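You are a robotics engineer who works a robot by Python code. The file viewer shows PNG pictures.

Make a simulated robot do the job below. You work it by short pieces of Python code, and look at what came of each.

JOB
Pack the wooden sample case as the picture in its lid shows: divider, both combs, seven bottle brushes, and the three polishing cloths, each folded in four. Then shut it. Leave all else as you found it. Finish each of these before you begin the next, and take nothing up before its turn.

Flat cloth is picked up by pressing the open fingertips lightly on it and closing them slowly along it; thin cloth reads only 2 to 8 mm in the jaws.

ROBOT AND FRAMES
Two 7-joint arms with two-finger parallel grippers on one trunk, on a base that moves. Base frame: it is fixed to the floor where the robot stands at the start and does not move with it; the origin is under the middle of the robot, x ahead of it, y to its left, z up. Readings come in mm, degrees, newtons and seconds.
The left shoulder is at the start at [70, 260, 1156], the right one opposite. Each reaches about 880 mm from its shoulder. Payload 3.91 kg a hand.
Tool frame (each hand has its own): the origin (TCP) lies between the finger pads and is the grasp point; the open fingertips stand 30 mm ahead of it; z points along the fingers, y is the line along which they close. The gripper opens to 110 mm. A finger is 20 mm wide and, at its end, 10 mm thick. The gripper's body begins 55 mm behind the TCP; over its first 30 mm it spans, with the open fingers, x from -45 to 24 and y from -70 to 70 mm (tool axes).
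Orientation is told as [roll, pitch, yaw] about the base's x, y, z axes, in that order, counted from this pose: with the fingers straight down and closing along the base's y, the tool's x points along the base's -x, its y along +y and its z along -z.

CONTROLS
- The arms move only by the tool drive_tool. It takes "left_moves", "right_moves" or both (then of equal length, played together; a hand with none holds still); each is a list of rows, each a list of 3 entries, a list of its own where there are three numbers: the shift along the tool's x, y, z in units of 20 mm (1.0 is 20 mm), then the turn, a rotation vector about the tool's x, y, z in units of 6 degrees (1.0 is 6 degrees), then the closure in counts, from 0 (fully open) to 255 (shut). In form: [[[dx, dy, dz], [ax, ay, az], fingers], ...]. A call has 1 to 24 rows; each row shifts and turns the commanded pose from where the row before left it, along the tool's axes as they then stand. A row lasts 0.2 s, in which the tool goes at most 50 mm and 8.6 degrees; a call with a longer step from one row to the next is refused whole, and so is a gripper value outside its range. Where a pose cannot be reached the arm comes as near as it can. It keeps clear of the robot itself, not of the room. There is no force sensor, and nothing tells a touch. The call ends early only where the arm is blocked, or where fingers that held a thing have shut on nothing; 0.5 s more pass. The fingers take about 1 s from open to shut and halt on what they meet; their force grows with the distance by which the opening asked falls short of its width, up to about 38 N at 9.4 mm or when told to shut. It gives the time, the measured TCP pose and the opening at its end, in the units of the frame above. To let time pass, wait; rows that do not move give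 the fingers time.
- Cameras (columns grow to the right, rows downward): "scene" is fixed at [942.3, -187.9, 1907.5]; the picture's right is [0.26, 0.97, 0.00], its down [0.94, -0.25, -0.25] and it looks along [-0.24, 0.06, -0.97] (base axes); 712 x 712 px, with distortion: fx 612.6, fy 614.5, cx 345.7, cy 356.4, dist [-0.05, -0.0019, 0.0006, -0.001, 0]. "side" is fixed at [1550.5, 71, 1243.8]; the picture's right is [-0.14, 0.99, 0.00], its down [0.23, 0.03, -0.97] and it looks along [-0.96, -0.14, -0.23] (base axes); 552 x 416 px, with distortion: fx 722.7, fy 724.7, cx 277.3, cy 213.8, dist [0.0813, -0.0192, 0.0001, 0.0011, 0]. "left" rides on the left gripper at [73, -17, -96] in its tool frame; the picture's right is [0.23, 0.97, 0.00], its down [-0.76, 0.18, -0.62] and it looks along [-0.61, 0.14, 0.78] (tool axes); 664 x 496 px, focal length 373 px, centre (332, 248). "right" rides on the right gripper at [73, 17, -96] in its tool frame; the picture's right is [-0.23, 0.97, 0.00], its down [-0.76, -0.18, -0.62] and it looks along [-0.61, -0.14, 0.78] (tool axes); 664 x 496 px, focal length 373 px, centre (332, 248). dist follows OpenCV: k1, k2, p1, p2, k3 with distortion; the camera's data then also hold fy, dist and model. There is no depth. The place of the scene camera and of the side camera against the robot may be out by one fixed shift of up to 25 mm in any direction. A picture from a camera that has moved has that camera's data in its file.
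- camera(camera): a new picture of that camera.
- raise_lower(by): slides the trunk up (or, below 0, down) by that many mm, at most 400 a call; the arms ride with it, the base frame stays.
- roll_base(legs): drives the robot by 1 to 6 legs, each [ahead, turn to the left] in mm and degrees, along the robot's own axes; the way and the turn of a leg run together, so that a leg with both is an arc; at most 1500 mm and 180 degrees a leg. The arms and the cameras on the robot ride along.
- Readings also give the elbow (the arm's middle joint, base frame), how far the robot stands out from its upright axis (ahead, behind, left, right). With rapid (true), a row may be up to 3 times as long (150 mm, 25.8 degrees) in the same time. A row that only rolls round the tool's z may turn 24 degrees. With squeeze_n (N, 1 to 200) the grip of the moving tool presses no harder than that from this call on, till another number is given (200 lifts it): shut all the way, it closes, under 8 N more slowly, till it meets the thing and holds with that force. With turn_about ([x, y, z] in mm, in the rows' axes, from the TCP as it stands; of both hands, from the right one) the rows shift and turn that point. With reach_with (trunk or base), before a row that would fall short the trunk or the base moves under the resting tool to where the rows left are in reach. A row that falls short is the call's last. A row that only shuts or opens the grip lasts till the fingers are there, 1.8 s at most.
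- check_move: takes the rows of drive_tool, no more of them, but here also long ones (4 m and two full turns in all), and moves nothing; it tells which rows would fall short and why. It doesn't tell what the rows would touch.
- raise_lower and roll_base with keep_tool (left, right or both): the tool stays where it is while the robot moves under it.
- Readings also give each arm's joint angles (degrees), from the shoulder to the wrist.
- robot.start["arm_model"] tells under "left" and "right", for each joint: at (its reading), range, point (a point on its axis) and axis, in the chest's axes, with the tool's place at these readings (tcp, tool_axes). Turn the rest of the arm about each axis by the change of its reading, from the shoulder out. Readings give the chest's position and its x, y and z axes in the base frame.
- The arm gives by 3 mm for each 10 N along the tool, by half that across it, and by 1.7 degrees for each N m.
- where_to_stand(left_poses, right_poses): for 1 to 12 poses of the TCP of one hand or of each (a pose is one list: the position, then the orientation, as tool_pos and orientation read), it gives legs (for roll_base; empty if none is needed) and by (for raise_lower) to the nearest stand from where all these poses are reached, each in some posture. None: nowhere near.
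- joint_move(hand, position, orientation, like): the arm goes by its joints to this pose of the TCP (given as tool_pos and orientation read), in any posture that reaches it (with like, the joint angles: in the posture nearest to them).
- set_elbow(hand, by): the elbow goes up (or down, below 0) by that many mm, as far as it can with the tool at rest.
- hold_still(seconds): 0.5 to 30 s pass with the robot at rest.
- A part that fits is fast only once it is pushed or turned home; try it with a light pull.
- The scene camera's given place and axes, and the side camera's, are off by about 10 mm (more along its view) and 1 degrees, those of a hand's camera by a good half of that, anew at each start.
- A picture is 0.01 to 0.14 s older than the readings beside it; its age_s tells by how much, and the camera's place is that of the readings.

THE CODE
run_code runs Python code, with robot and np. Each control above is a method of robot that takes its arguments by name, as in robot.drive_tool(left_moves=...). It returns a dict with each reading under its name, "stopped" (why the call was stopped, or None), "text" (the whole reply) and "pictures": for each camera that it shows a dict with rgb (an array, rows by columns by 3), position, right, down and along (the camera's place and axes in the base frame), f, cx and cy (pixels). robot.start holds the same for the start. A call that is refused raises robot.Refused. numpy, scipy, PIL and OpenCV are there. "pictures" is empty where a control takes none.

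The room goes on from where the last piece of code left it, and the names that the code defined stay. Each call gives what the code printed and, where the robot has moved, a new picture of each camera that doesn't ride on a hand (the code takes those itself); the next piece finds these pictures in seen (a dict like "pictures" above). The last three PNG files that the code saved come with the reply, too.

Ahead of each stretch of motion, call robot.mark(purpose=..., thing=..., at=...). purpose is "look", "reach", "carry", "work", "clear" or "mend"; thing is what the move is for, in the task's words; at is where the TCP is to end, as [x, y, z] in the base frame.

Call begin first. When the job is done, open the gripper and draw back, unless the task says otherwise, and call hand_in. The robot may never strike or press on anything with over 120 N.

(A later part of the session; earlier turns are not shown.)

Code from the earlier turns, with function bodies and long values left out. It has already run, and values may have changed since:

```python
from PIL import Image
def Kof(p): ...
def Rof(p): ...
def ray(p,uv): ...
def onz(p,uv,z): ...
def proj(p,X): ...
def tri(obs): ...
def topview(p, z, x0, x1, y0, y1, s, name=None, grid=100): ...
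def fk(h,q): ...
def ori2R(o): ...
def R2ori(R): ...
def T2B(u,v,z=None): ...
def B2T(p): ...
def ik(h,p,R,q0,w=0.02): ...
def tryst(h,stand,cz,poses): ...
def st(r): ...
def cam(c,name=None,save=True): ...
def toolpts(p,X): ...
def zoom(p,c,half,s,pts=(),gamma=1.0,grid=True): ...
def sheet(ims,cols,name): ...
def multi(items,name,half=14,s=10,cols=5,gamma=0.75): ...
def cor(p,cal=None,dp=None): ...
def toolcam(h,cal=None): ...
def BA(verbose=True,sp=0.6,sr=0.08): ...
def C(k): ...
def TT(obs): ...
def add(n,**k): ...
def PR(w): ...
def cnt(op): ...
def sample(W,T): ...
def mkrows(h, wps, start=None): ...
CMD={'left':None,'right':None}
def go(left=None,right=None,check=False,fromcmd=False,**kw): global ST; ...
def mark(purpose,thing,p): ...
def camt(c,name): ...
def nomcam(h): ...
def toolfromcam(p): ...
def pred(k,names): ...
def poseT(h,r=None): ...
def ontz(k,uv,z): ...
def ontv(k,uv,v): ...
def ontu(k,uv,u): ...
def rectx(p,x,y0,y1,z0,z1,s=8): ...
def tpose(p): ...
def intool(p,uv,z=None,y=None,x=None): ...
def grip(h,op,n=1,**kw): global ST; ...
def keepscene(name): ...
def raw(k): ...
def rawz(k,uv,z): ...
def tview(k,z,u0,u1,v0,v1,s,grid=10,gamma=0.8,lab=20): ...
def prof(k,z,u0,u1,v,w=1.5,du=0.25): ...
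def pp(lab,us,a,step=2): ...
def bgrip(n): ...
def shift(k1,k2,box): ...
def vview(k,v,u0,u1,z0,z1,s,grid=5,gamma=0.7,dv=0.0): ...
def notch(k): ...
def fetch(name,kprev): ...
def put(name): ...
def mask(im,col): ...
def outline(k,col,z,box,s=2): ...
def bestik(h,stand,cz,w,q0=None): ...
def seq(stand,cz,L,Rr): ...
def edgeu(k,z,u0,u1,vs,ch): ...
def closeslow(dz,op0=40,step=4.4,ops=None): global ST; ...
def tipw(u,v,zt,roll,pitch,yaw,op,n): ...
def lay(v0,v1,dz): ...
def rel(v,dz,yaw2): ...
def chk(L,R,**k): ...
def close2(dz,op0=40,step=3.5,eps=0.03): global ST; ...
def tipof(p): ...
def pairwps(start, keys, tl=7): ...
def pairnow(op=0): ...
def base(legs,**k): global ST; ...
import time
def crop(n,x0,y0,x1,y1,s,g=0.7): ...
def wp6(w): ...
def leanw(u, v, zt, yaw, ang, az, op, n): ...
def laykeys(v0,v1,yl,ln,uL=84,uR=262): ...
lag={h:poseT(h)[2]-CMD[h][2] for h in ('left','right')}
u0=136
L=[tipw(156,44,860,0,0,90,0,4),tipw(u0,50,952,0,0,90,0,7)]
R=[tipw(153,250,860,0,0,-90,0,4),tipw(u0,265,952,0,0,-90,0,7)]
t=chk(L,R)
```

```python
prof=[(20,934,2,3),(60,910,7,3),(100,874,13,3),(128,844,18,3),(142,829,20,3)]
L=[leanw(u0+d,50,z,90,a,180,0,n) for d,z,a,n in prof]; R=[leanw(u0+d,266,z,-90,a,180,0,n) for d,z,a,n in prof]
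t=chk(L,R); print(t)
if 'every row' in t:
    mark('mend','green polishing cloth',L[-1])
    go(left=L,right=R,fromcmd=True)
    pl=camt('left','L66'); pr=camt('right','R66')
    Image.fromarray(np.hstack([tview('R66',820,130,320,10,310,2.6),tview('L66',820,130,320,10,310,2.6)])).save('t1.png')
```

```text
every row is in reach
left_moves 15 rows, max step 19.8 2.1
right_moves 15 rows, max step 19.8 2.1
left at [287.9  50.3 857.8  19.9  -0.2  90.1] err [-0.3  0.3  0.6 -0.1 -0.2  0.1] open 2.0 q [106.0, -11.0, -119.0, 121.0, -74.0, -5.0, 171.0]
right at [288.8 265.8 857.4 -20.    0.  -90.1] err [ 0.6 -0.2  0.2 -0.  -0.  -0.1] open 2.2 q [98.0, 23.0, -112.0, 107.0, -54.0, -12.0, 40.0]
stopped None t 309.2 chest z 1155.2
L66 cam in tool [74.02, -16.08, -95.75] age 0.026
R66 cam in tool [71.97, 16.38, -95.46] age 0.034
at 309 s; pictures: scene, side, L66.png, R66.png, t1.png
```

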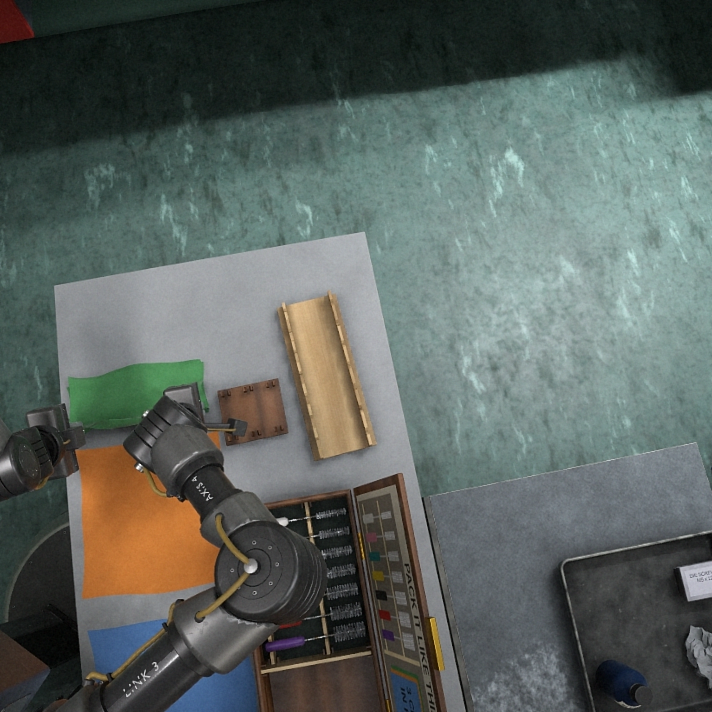

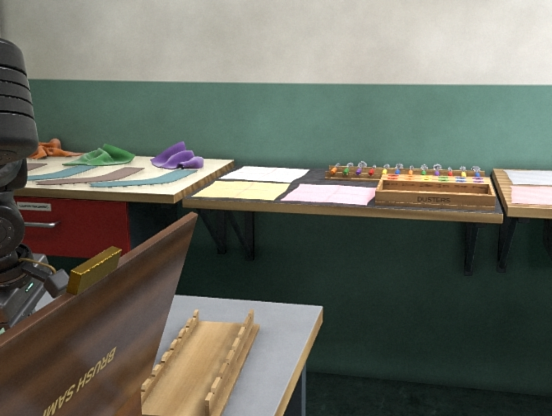

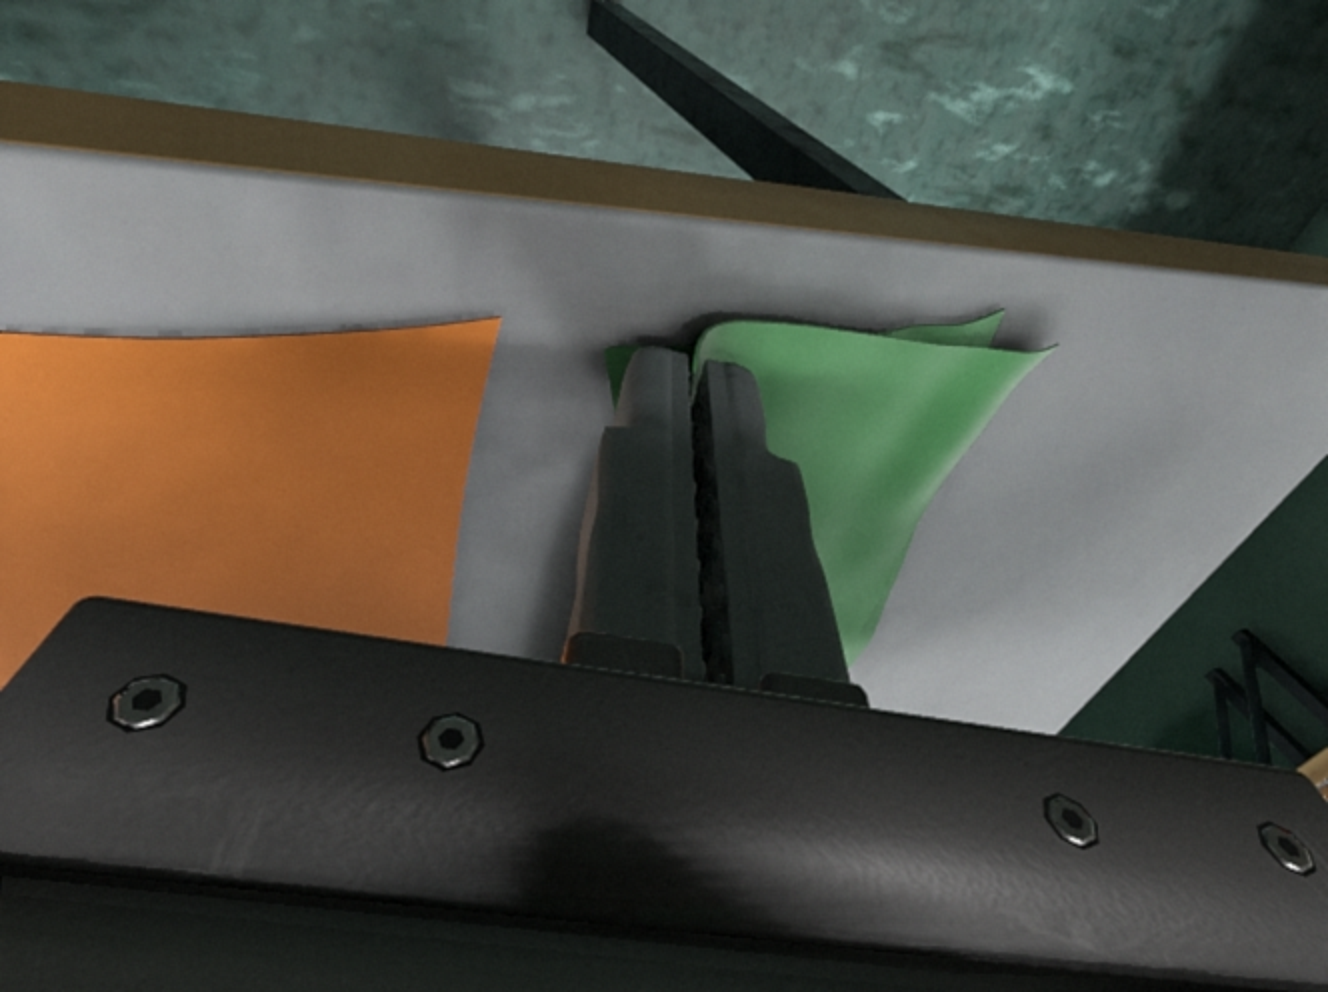

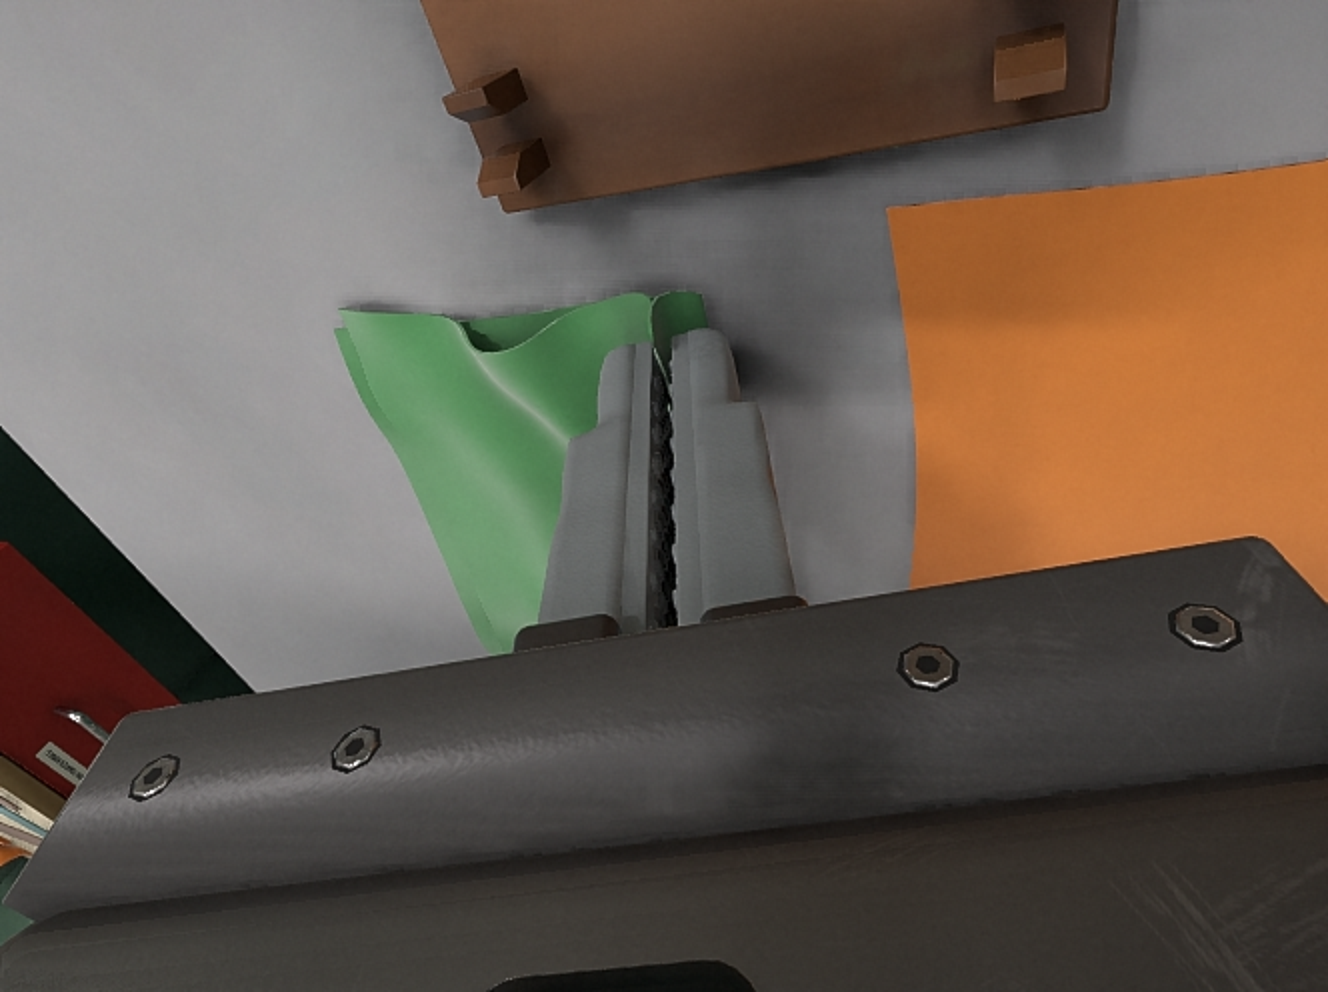

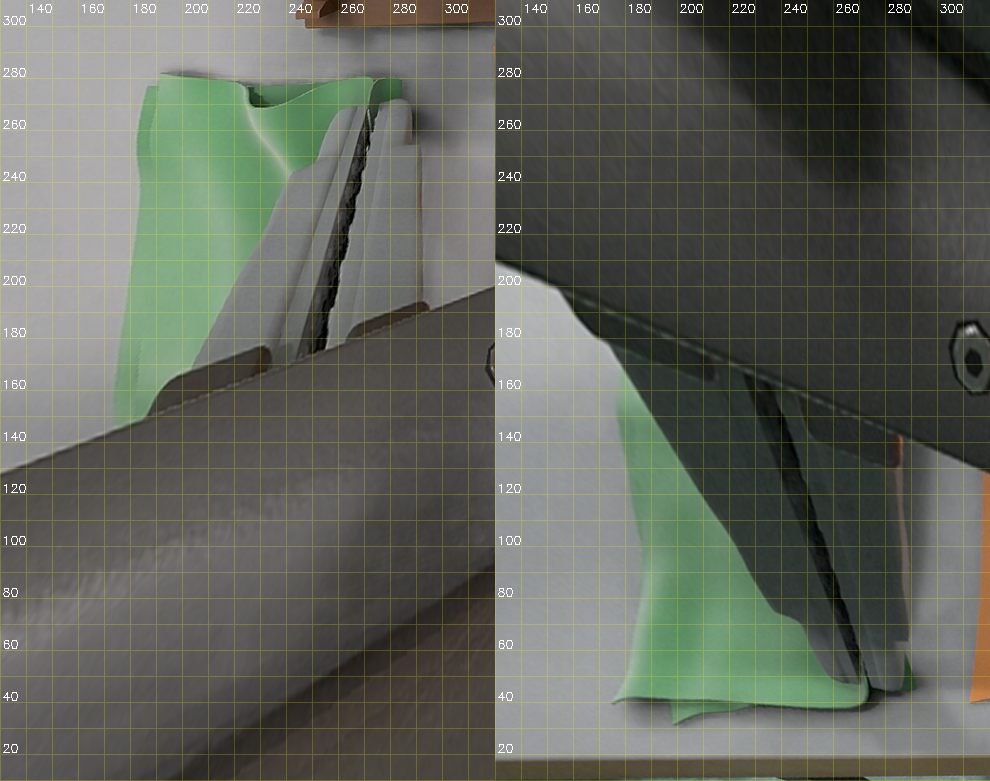

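```python
Image.fromarray(np.vstack([tview('R64',820,40,300,190,290,5),tview('L64',820,40,300,0,100,5)])).save('t1.png')
print(ontz('L64',(80,79),820),ontz('L64',(614,212),820),ontz('R64',(146,172),820),ontz('R64',(642,66),820))
Image.fromarray(np.hstack([crop('L65',270,70,390,200,6),crop('R65',280,70,400,200,6)])).save('z1.png')
Image.fromarray(crop('L66',280,130,550,260,5)).save('z2.png')
```

```text
[250.7  18.5 820. ] [ 52.   22.9 820. ] [ 83.9 259.1 820. ] [262.2 256.7 820. ]
at 309 s; pictures: t1.png, z1.png, z2.png
```

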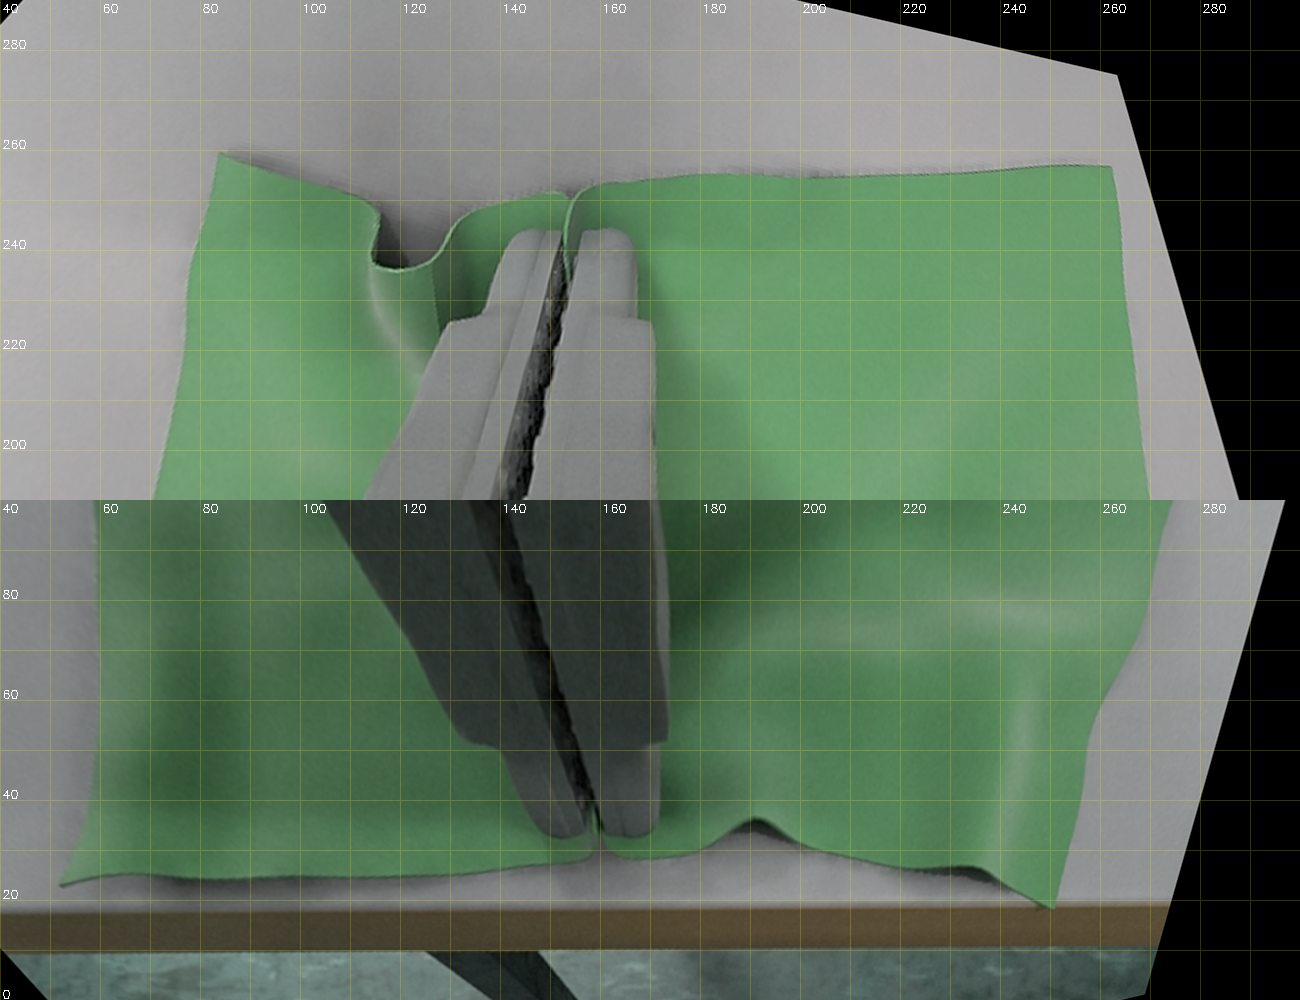

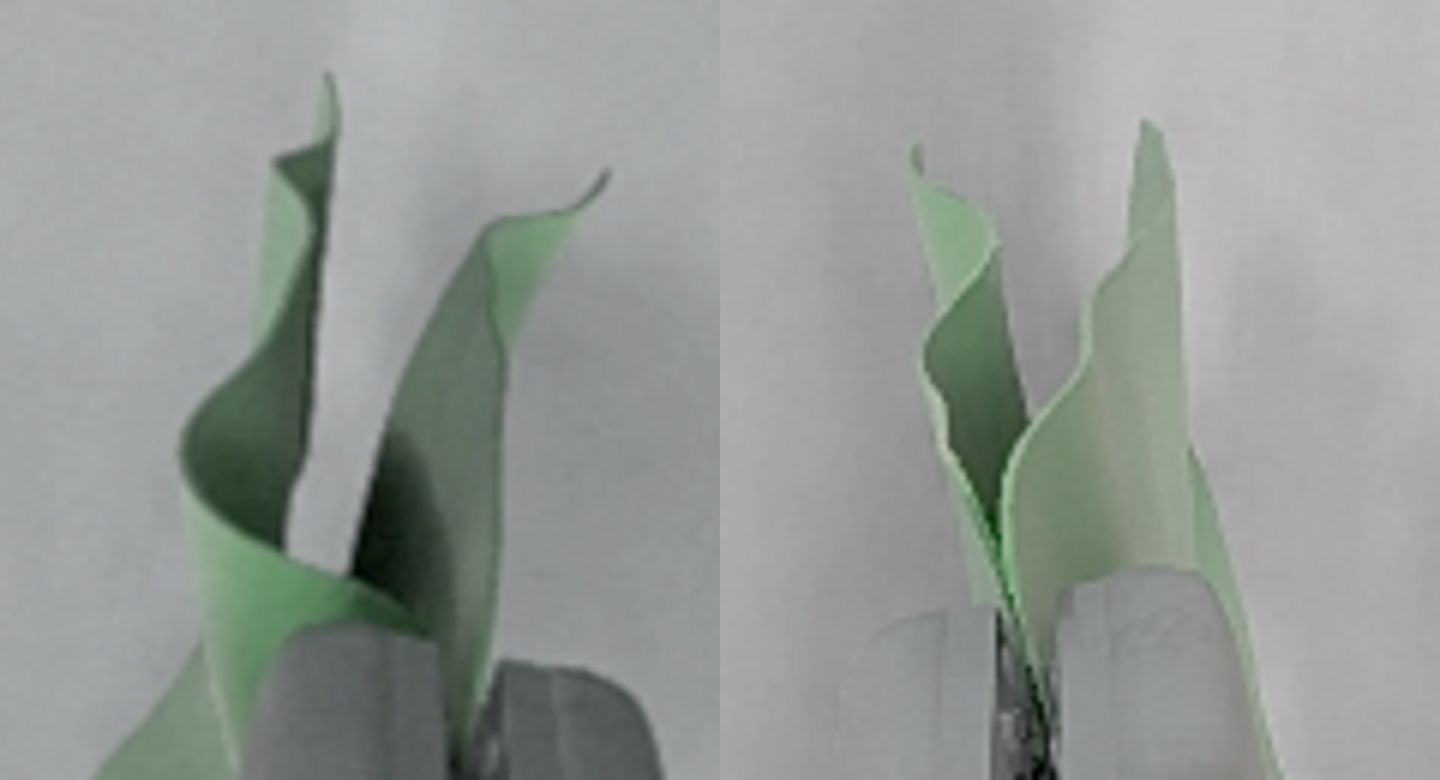

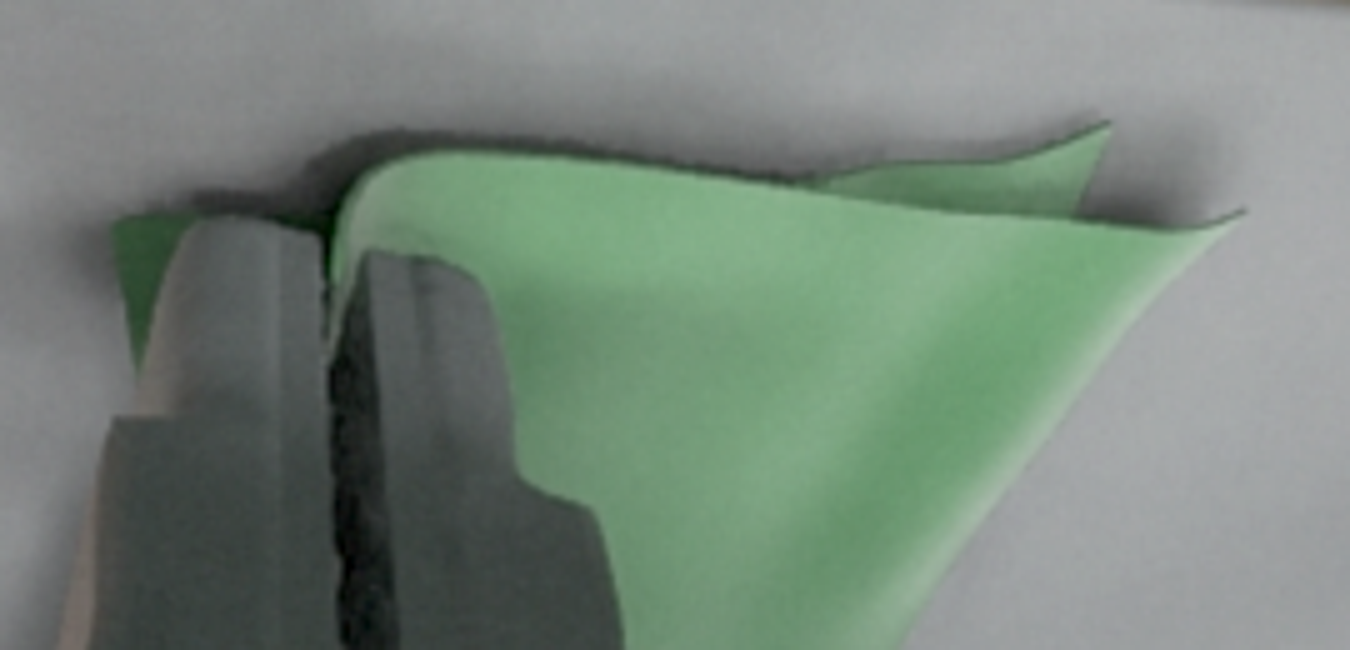

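```python
L=[leanw(u0+142+20,50,829,90,14,180,0,4)]; R=[leanw(u0+142+15,268,829,-90,14,180,0,4)]
t=chk(L,R); print(t)
if 'every row' in t:
    mark('mend','green polishing cloth',L[-1])
    go(left=L,right=R,fromcmd=True)
    pl=camt('left','L67'); pr=camt('right','R67'); cam('scene','S67',save=False)
    Image.fromarray(np.hstack([tview('S67',820,140,330,10,310,2.6),tview('R67',820,140,330,10,310,2.6),tview('L67',820,140,330,10,310,2.6)])).save('t1.png')
```

```text
every row is in reach
left_moves 4 rows, max step 5.2 1.8
right_moves 4 rows, max step 3.7 1.8
left at [304.8  50.6 858.8  13.9   0.   90. ] err [-0.5  0.6  0.6 -0.1 -0.   0. ] open 2.0 q [106.0, -9.0, -117.0, 121.0, -71.0, -3.0, 168.0]
right at [300.4 267.8 858.  -14.1   0.1 -90. ] err [ 0.2 -0.2 -0.1 -0.1  0.1 -0. ] open 2.2 q [99.0, 21.0, -113.0, 106.0, -58.0, -6.0, 42.0]
stopped None t 310.5 chest z 1155.4
L67 cam in tool [74.09, -15.99, -95.64] age 0.027
R67 cam in tool [71.9, 16.35, -95.64] age 0.035
at 311 s; pictures: scene, side, L67.png, R67.png, t1.png
```

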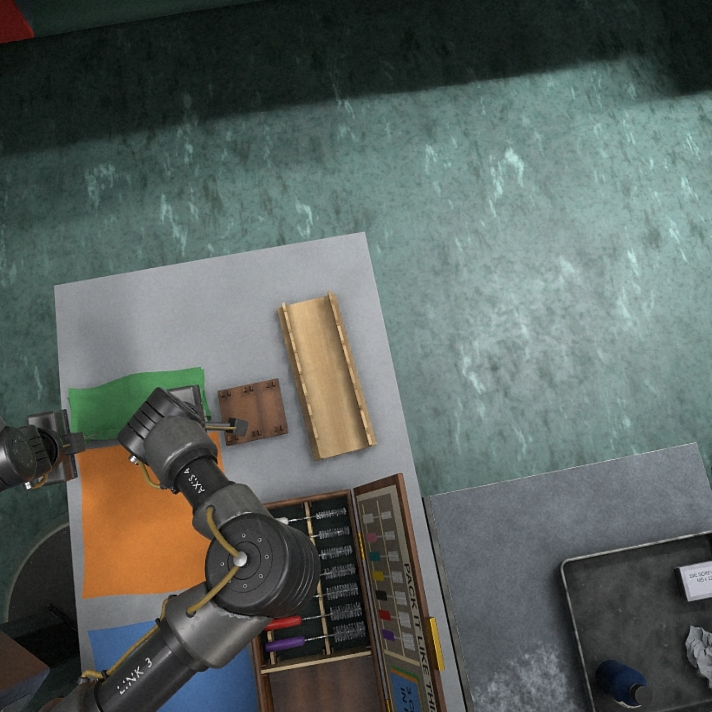

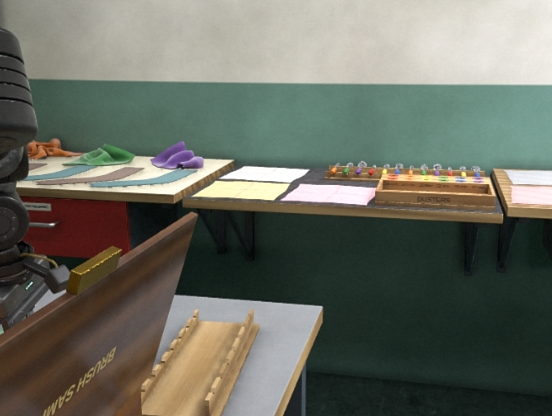

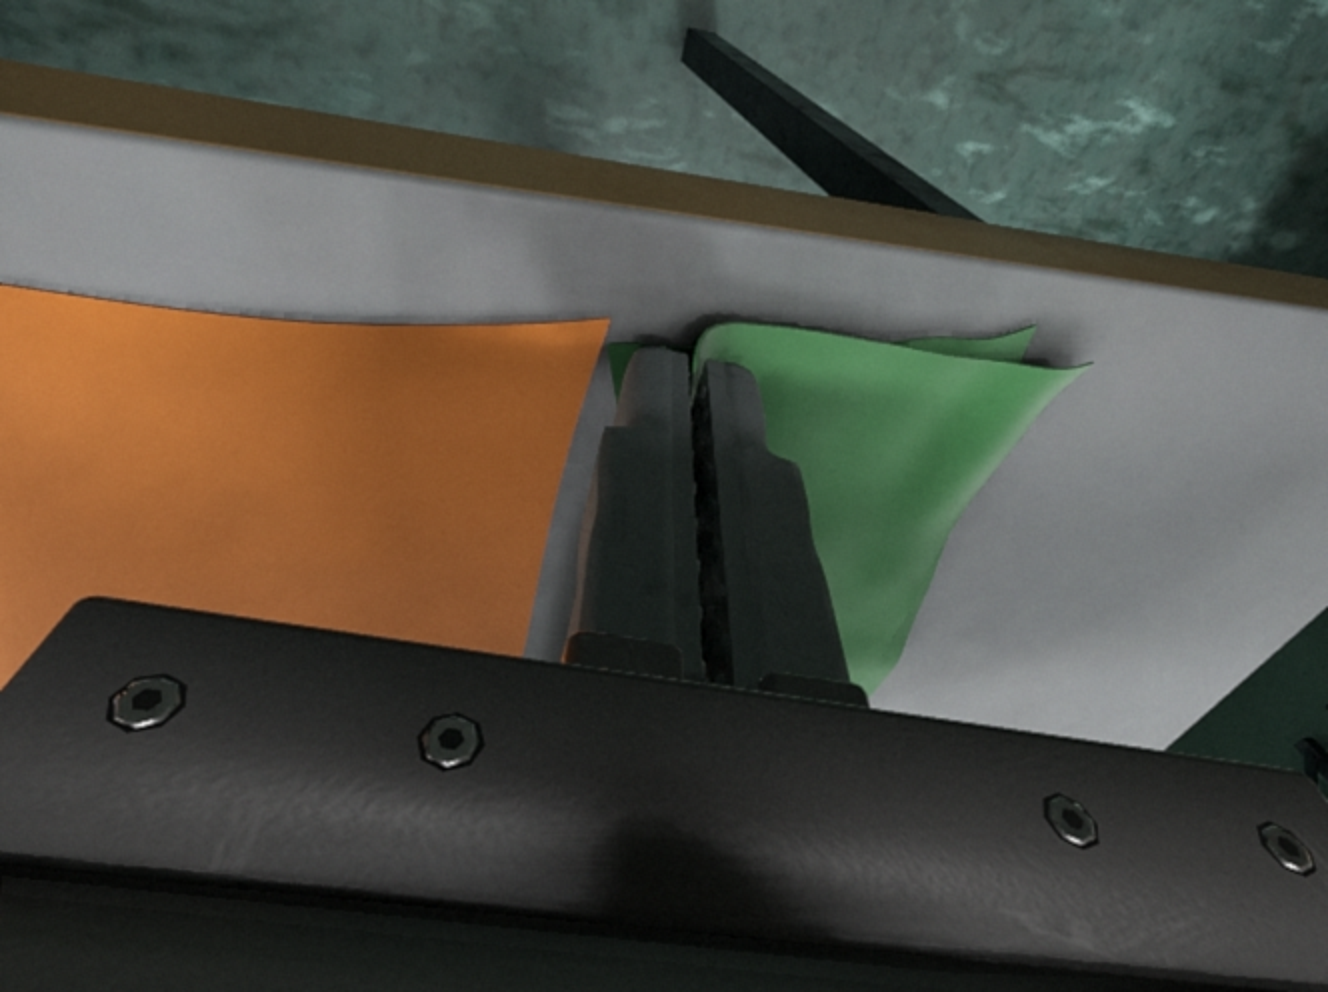

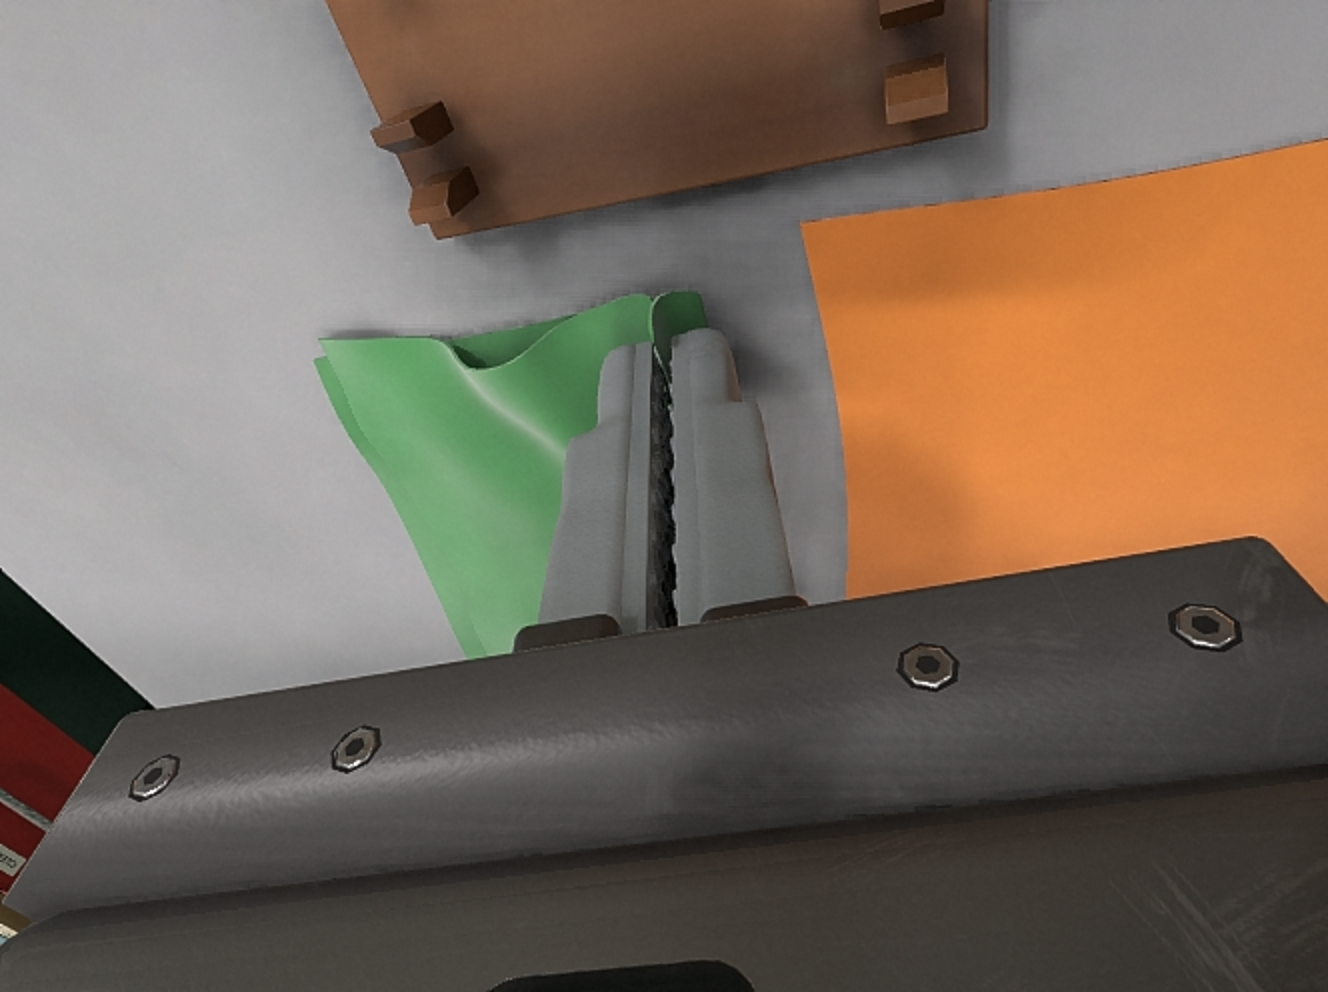

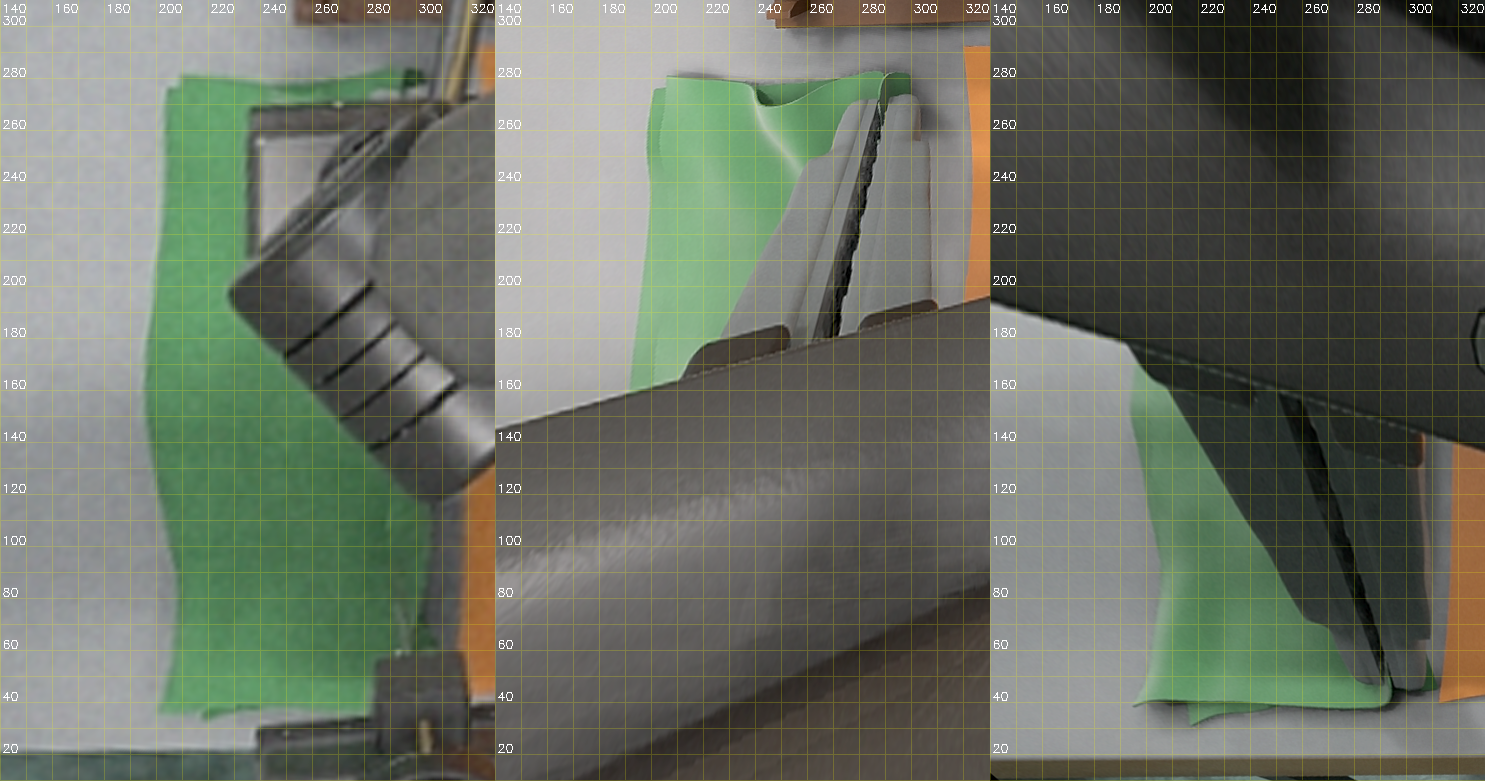

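```python
L=[leanw(240,52,830,90,18,180,0,7)]; R=[leanw(240,268,830,-90,18,180,0,7)]
t=chk(L,R); print(t)
if 'every row' in t:
    mark('mend','green polishing cloth',L[-1])
    go(left=L,right=R,fromcmd=True)
    pl=camt('left','L68'); pr=camt('right','R68'); cam('scene','S68',save=False)
    Image.fromarray(np.hstack([tview('S68',820,100,290,10,310,2.6),tview('R68',820,100,290,10,310,2.6),tview('L68',820,100,290,10,310,2.6)])).save('t1.png')
```

```text
every row is in reach
left_moves 7 rows, max step 10.0 0.7
right_moves 7 rows, max step 9.1 0.7
left at [249.3  52.  858.9  17.9   0.   89.8] err [ 0.  -0.   0.4 -0.1 -0.  -0.2] open 2.0 q [107.0, -4.0, -120.0, 119.0, -72.0, -6.0, 162.0]
right at [249.5 268.  858.7 -18.    0.1 -89.9] err [ 0.3 -0.   0.2  0.   0.1  0.1] open 2.2 q [97.0, 17.0, -112.0, 97.0, -56.0, -6.0, 37.0]
stopped None t 312.4 chest z 1155.4
L68 cam in tool [74.05, -16.09, -95.57] age 0.029
R68 cam in tool [72.08, 16.33, -94.97] age 0.037
at 313 s; pictures: scene, side, L68.png, R68.png, t1.png
```

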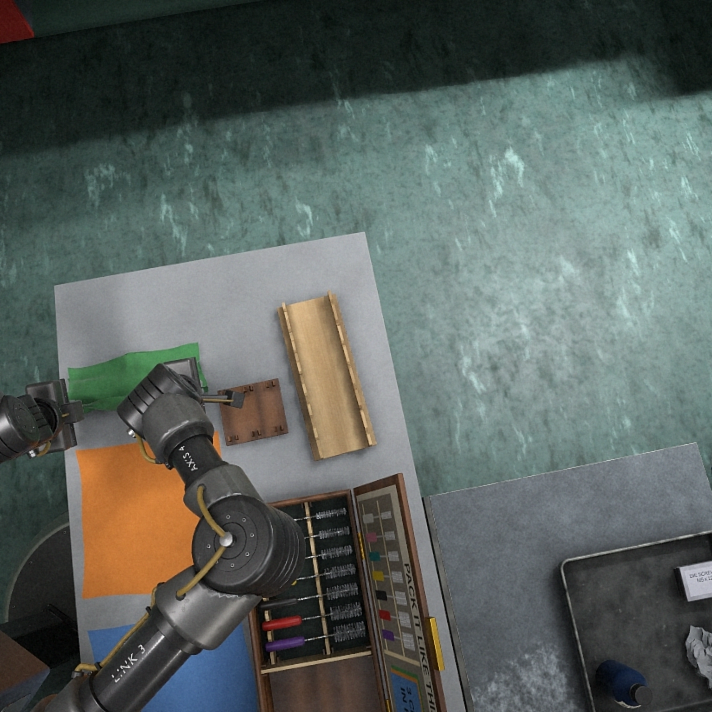

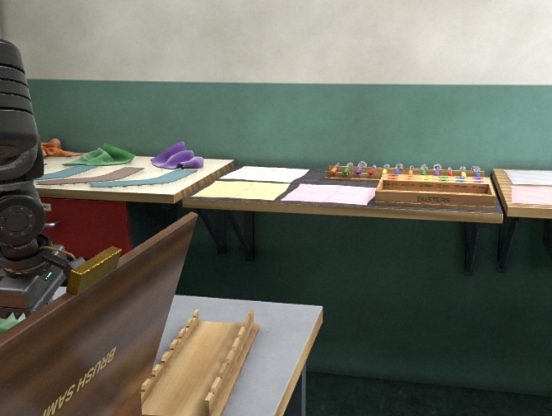

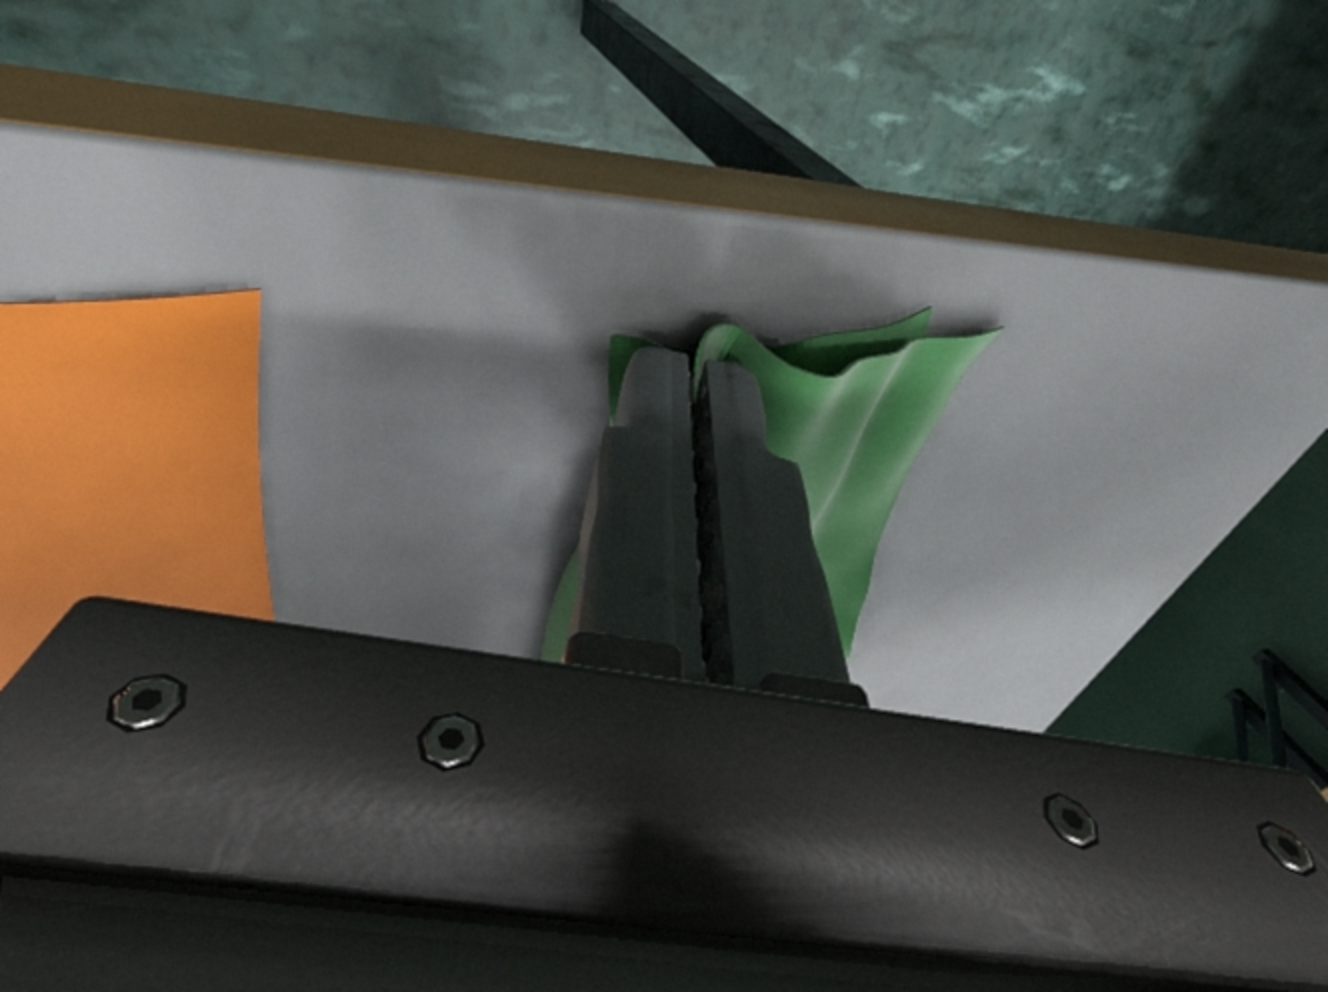

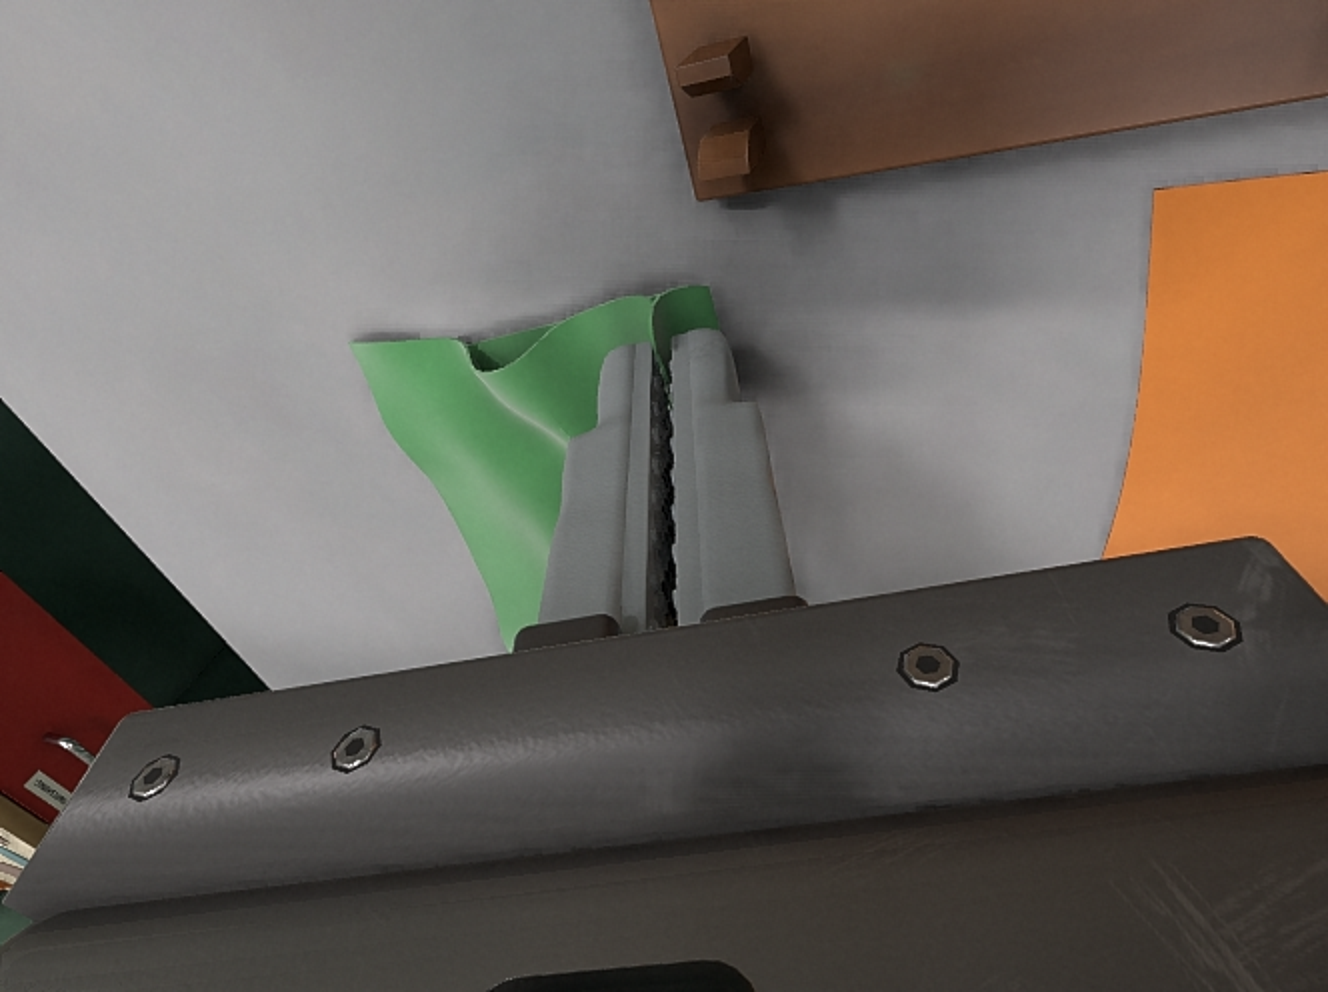

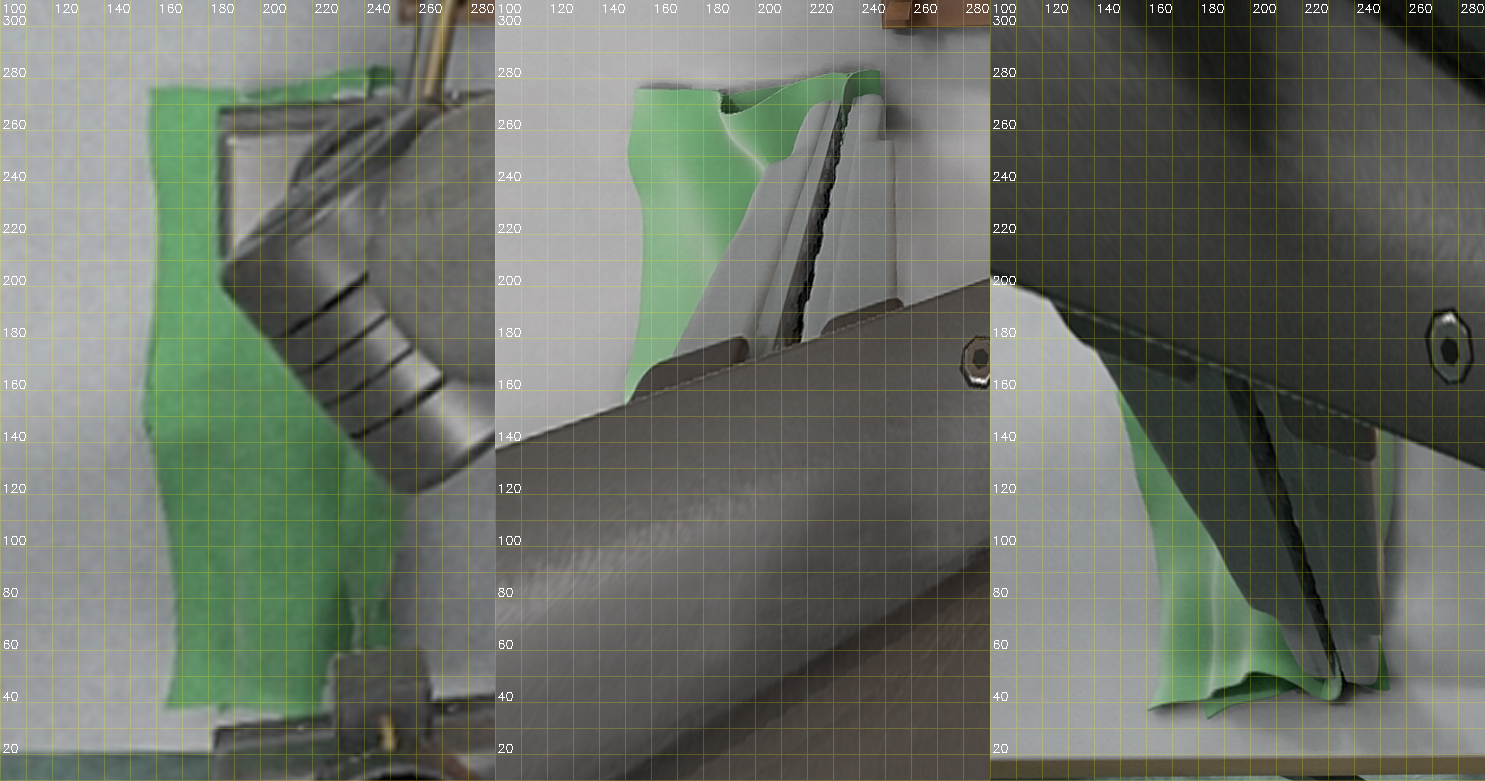

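```python
L=[leanw(264,52,830,90,20,180,0,3),leanw(265,52,829.5,90,20,180,18,3),leanw(272,52,852,90,20,180,20,2),leanw(262,58,890,90,10,180,26,3),leanw(240,66,895,90,0,180,30,3)]
R=[leanw(256,268,830,-90,20,180,0,3),leanw(257,268,829.5,-90,20,180,18,3),leanw(264,268,852,-90,20,180,20,2),leanw(254,255,890,-90,10,180,26,3),leanw(236,230,895,-90,0,180,30,3)]
t=chk(L,R); print(t)
if 'every row' in t:
    mark('mend','green polishing cloth',L[-1])
    go(left=L,right=R,fromcmd=True)
    pl=camt('left','L69'); pr=camt('right','R69'); cam('scene','S69',save=False)
    Image.fromarray(np.hstack([tview('S69',820,130,320,10,310,2.6),tview('R69',820,130,320,10,310,2.6),tview('L69',820,130,320,10,310,2.6)])).save('t1.png')
```

```text
every row is in reach
left_moves 14 rows, max step 16.8 4.1
right_moves 14 rows, max step 17.4 4.1
left at [238.9  66.  925.5  -0.    0.1  89.8] err [-1.1 -0.   0.6 -0.   0.1 -0.2] open 30.2 q [112.0, 10.0, -114.0, 115.0, -63.0, 12.0, 145.0]
right at [236.1 230.5 925.   -0.   -0.2 -89.9] err [ 0.1  0.5  0.  -0.  -0.2  0.1] open 30.2 q [106.0, 2.0, -112.0, 82.0, -71.0, 19.0, 38.0]
stopped None t 316.0 chest z 1154.7
L69 cam in tool [73.96, -16.16, -95.87] age 0.033
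R69 cam in tool [71.9, 16.26, -95.65] age 0.041
at 316 s; pictures: scene, side, L69.png, R69.png, t1.png
```

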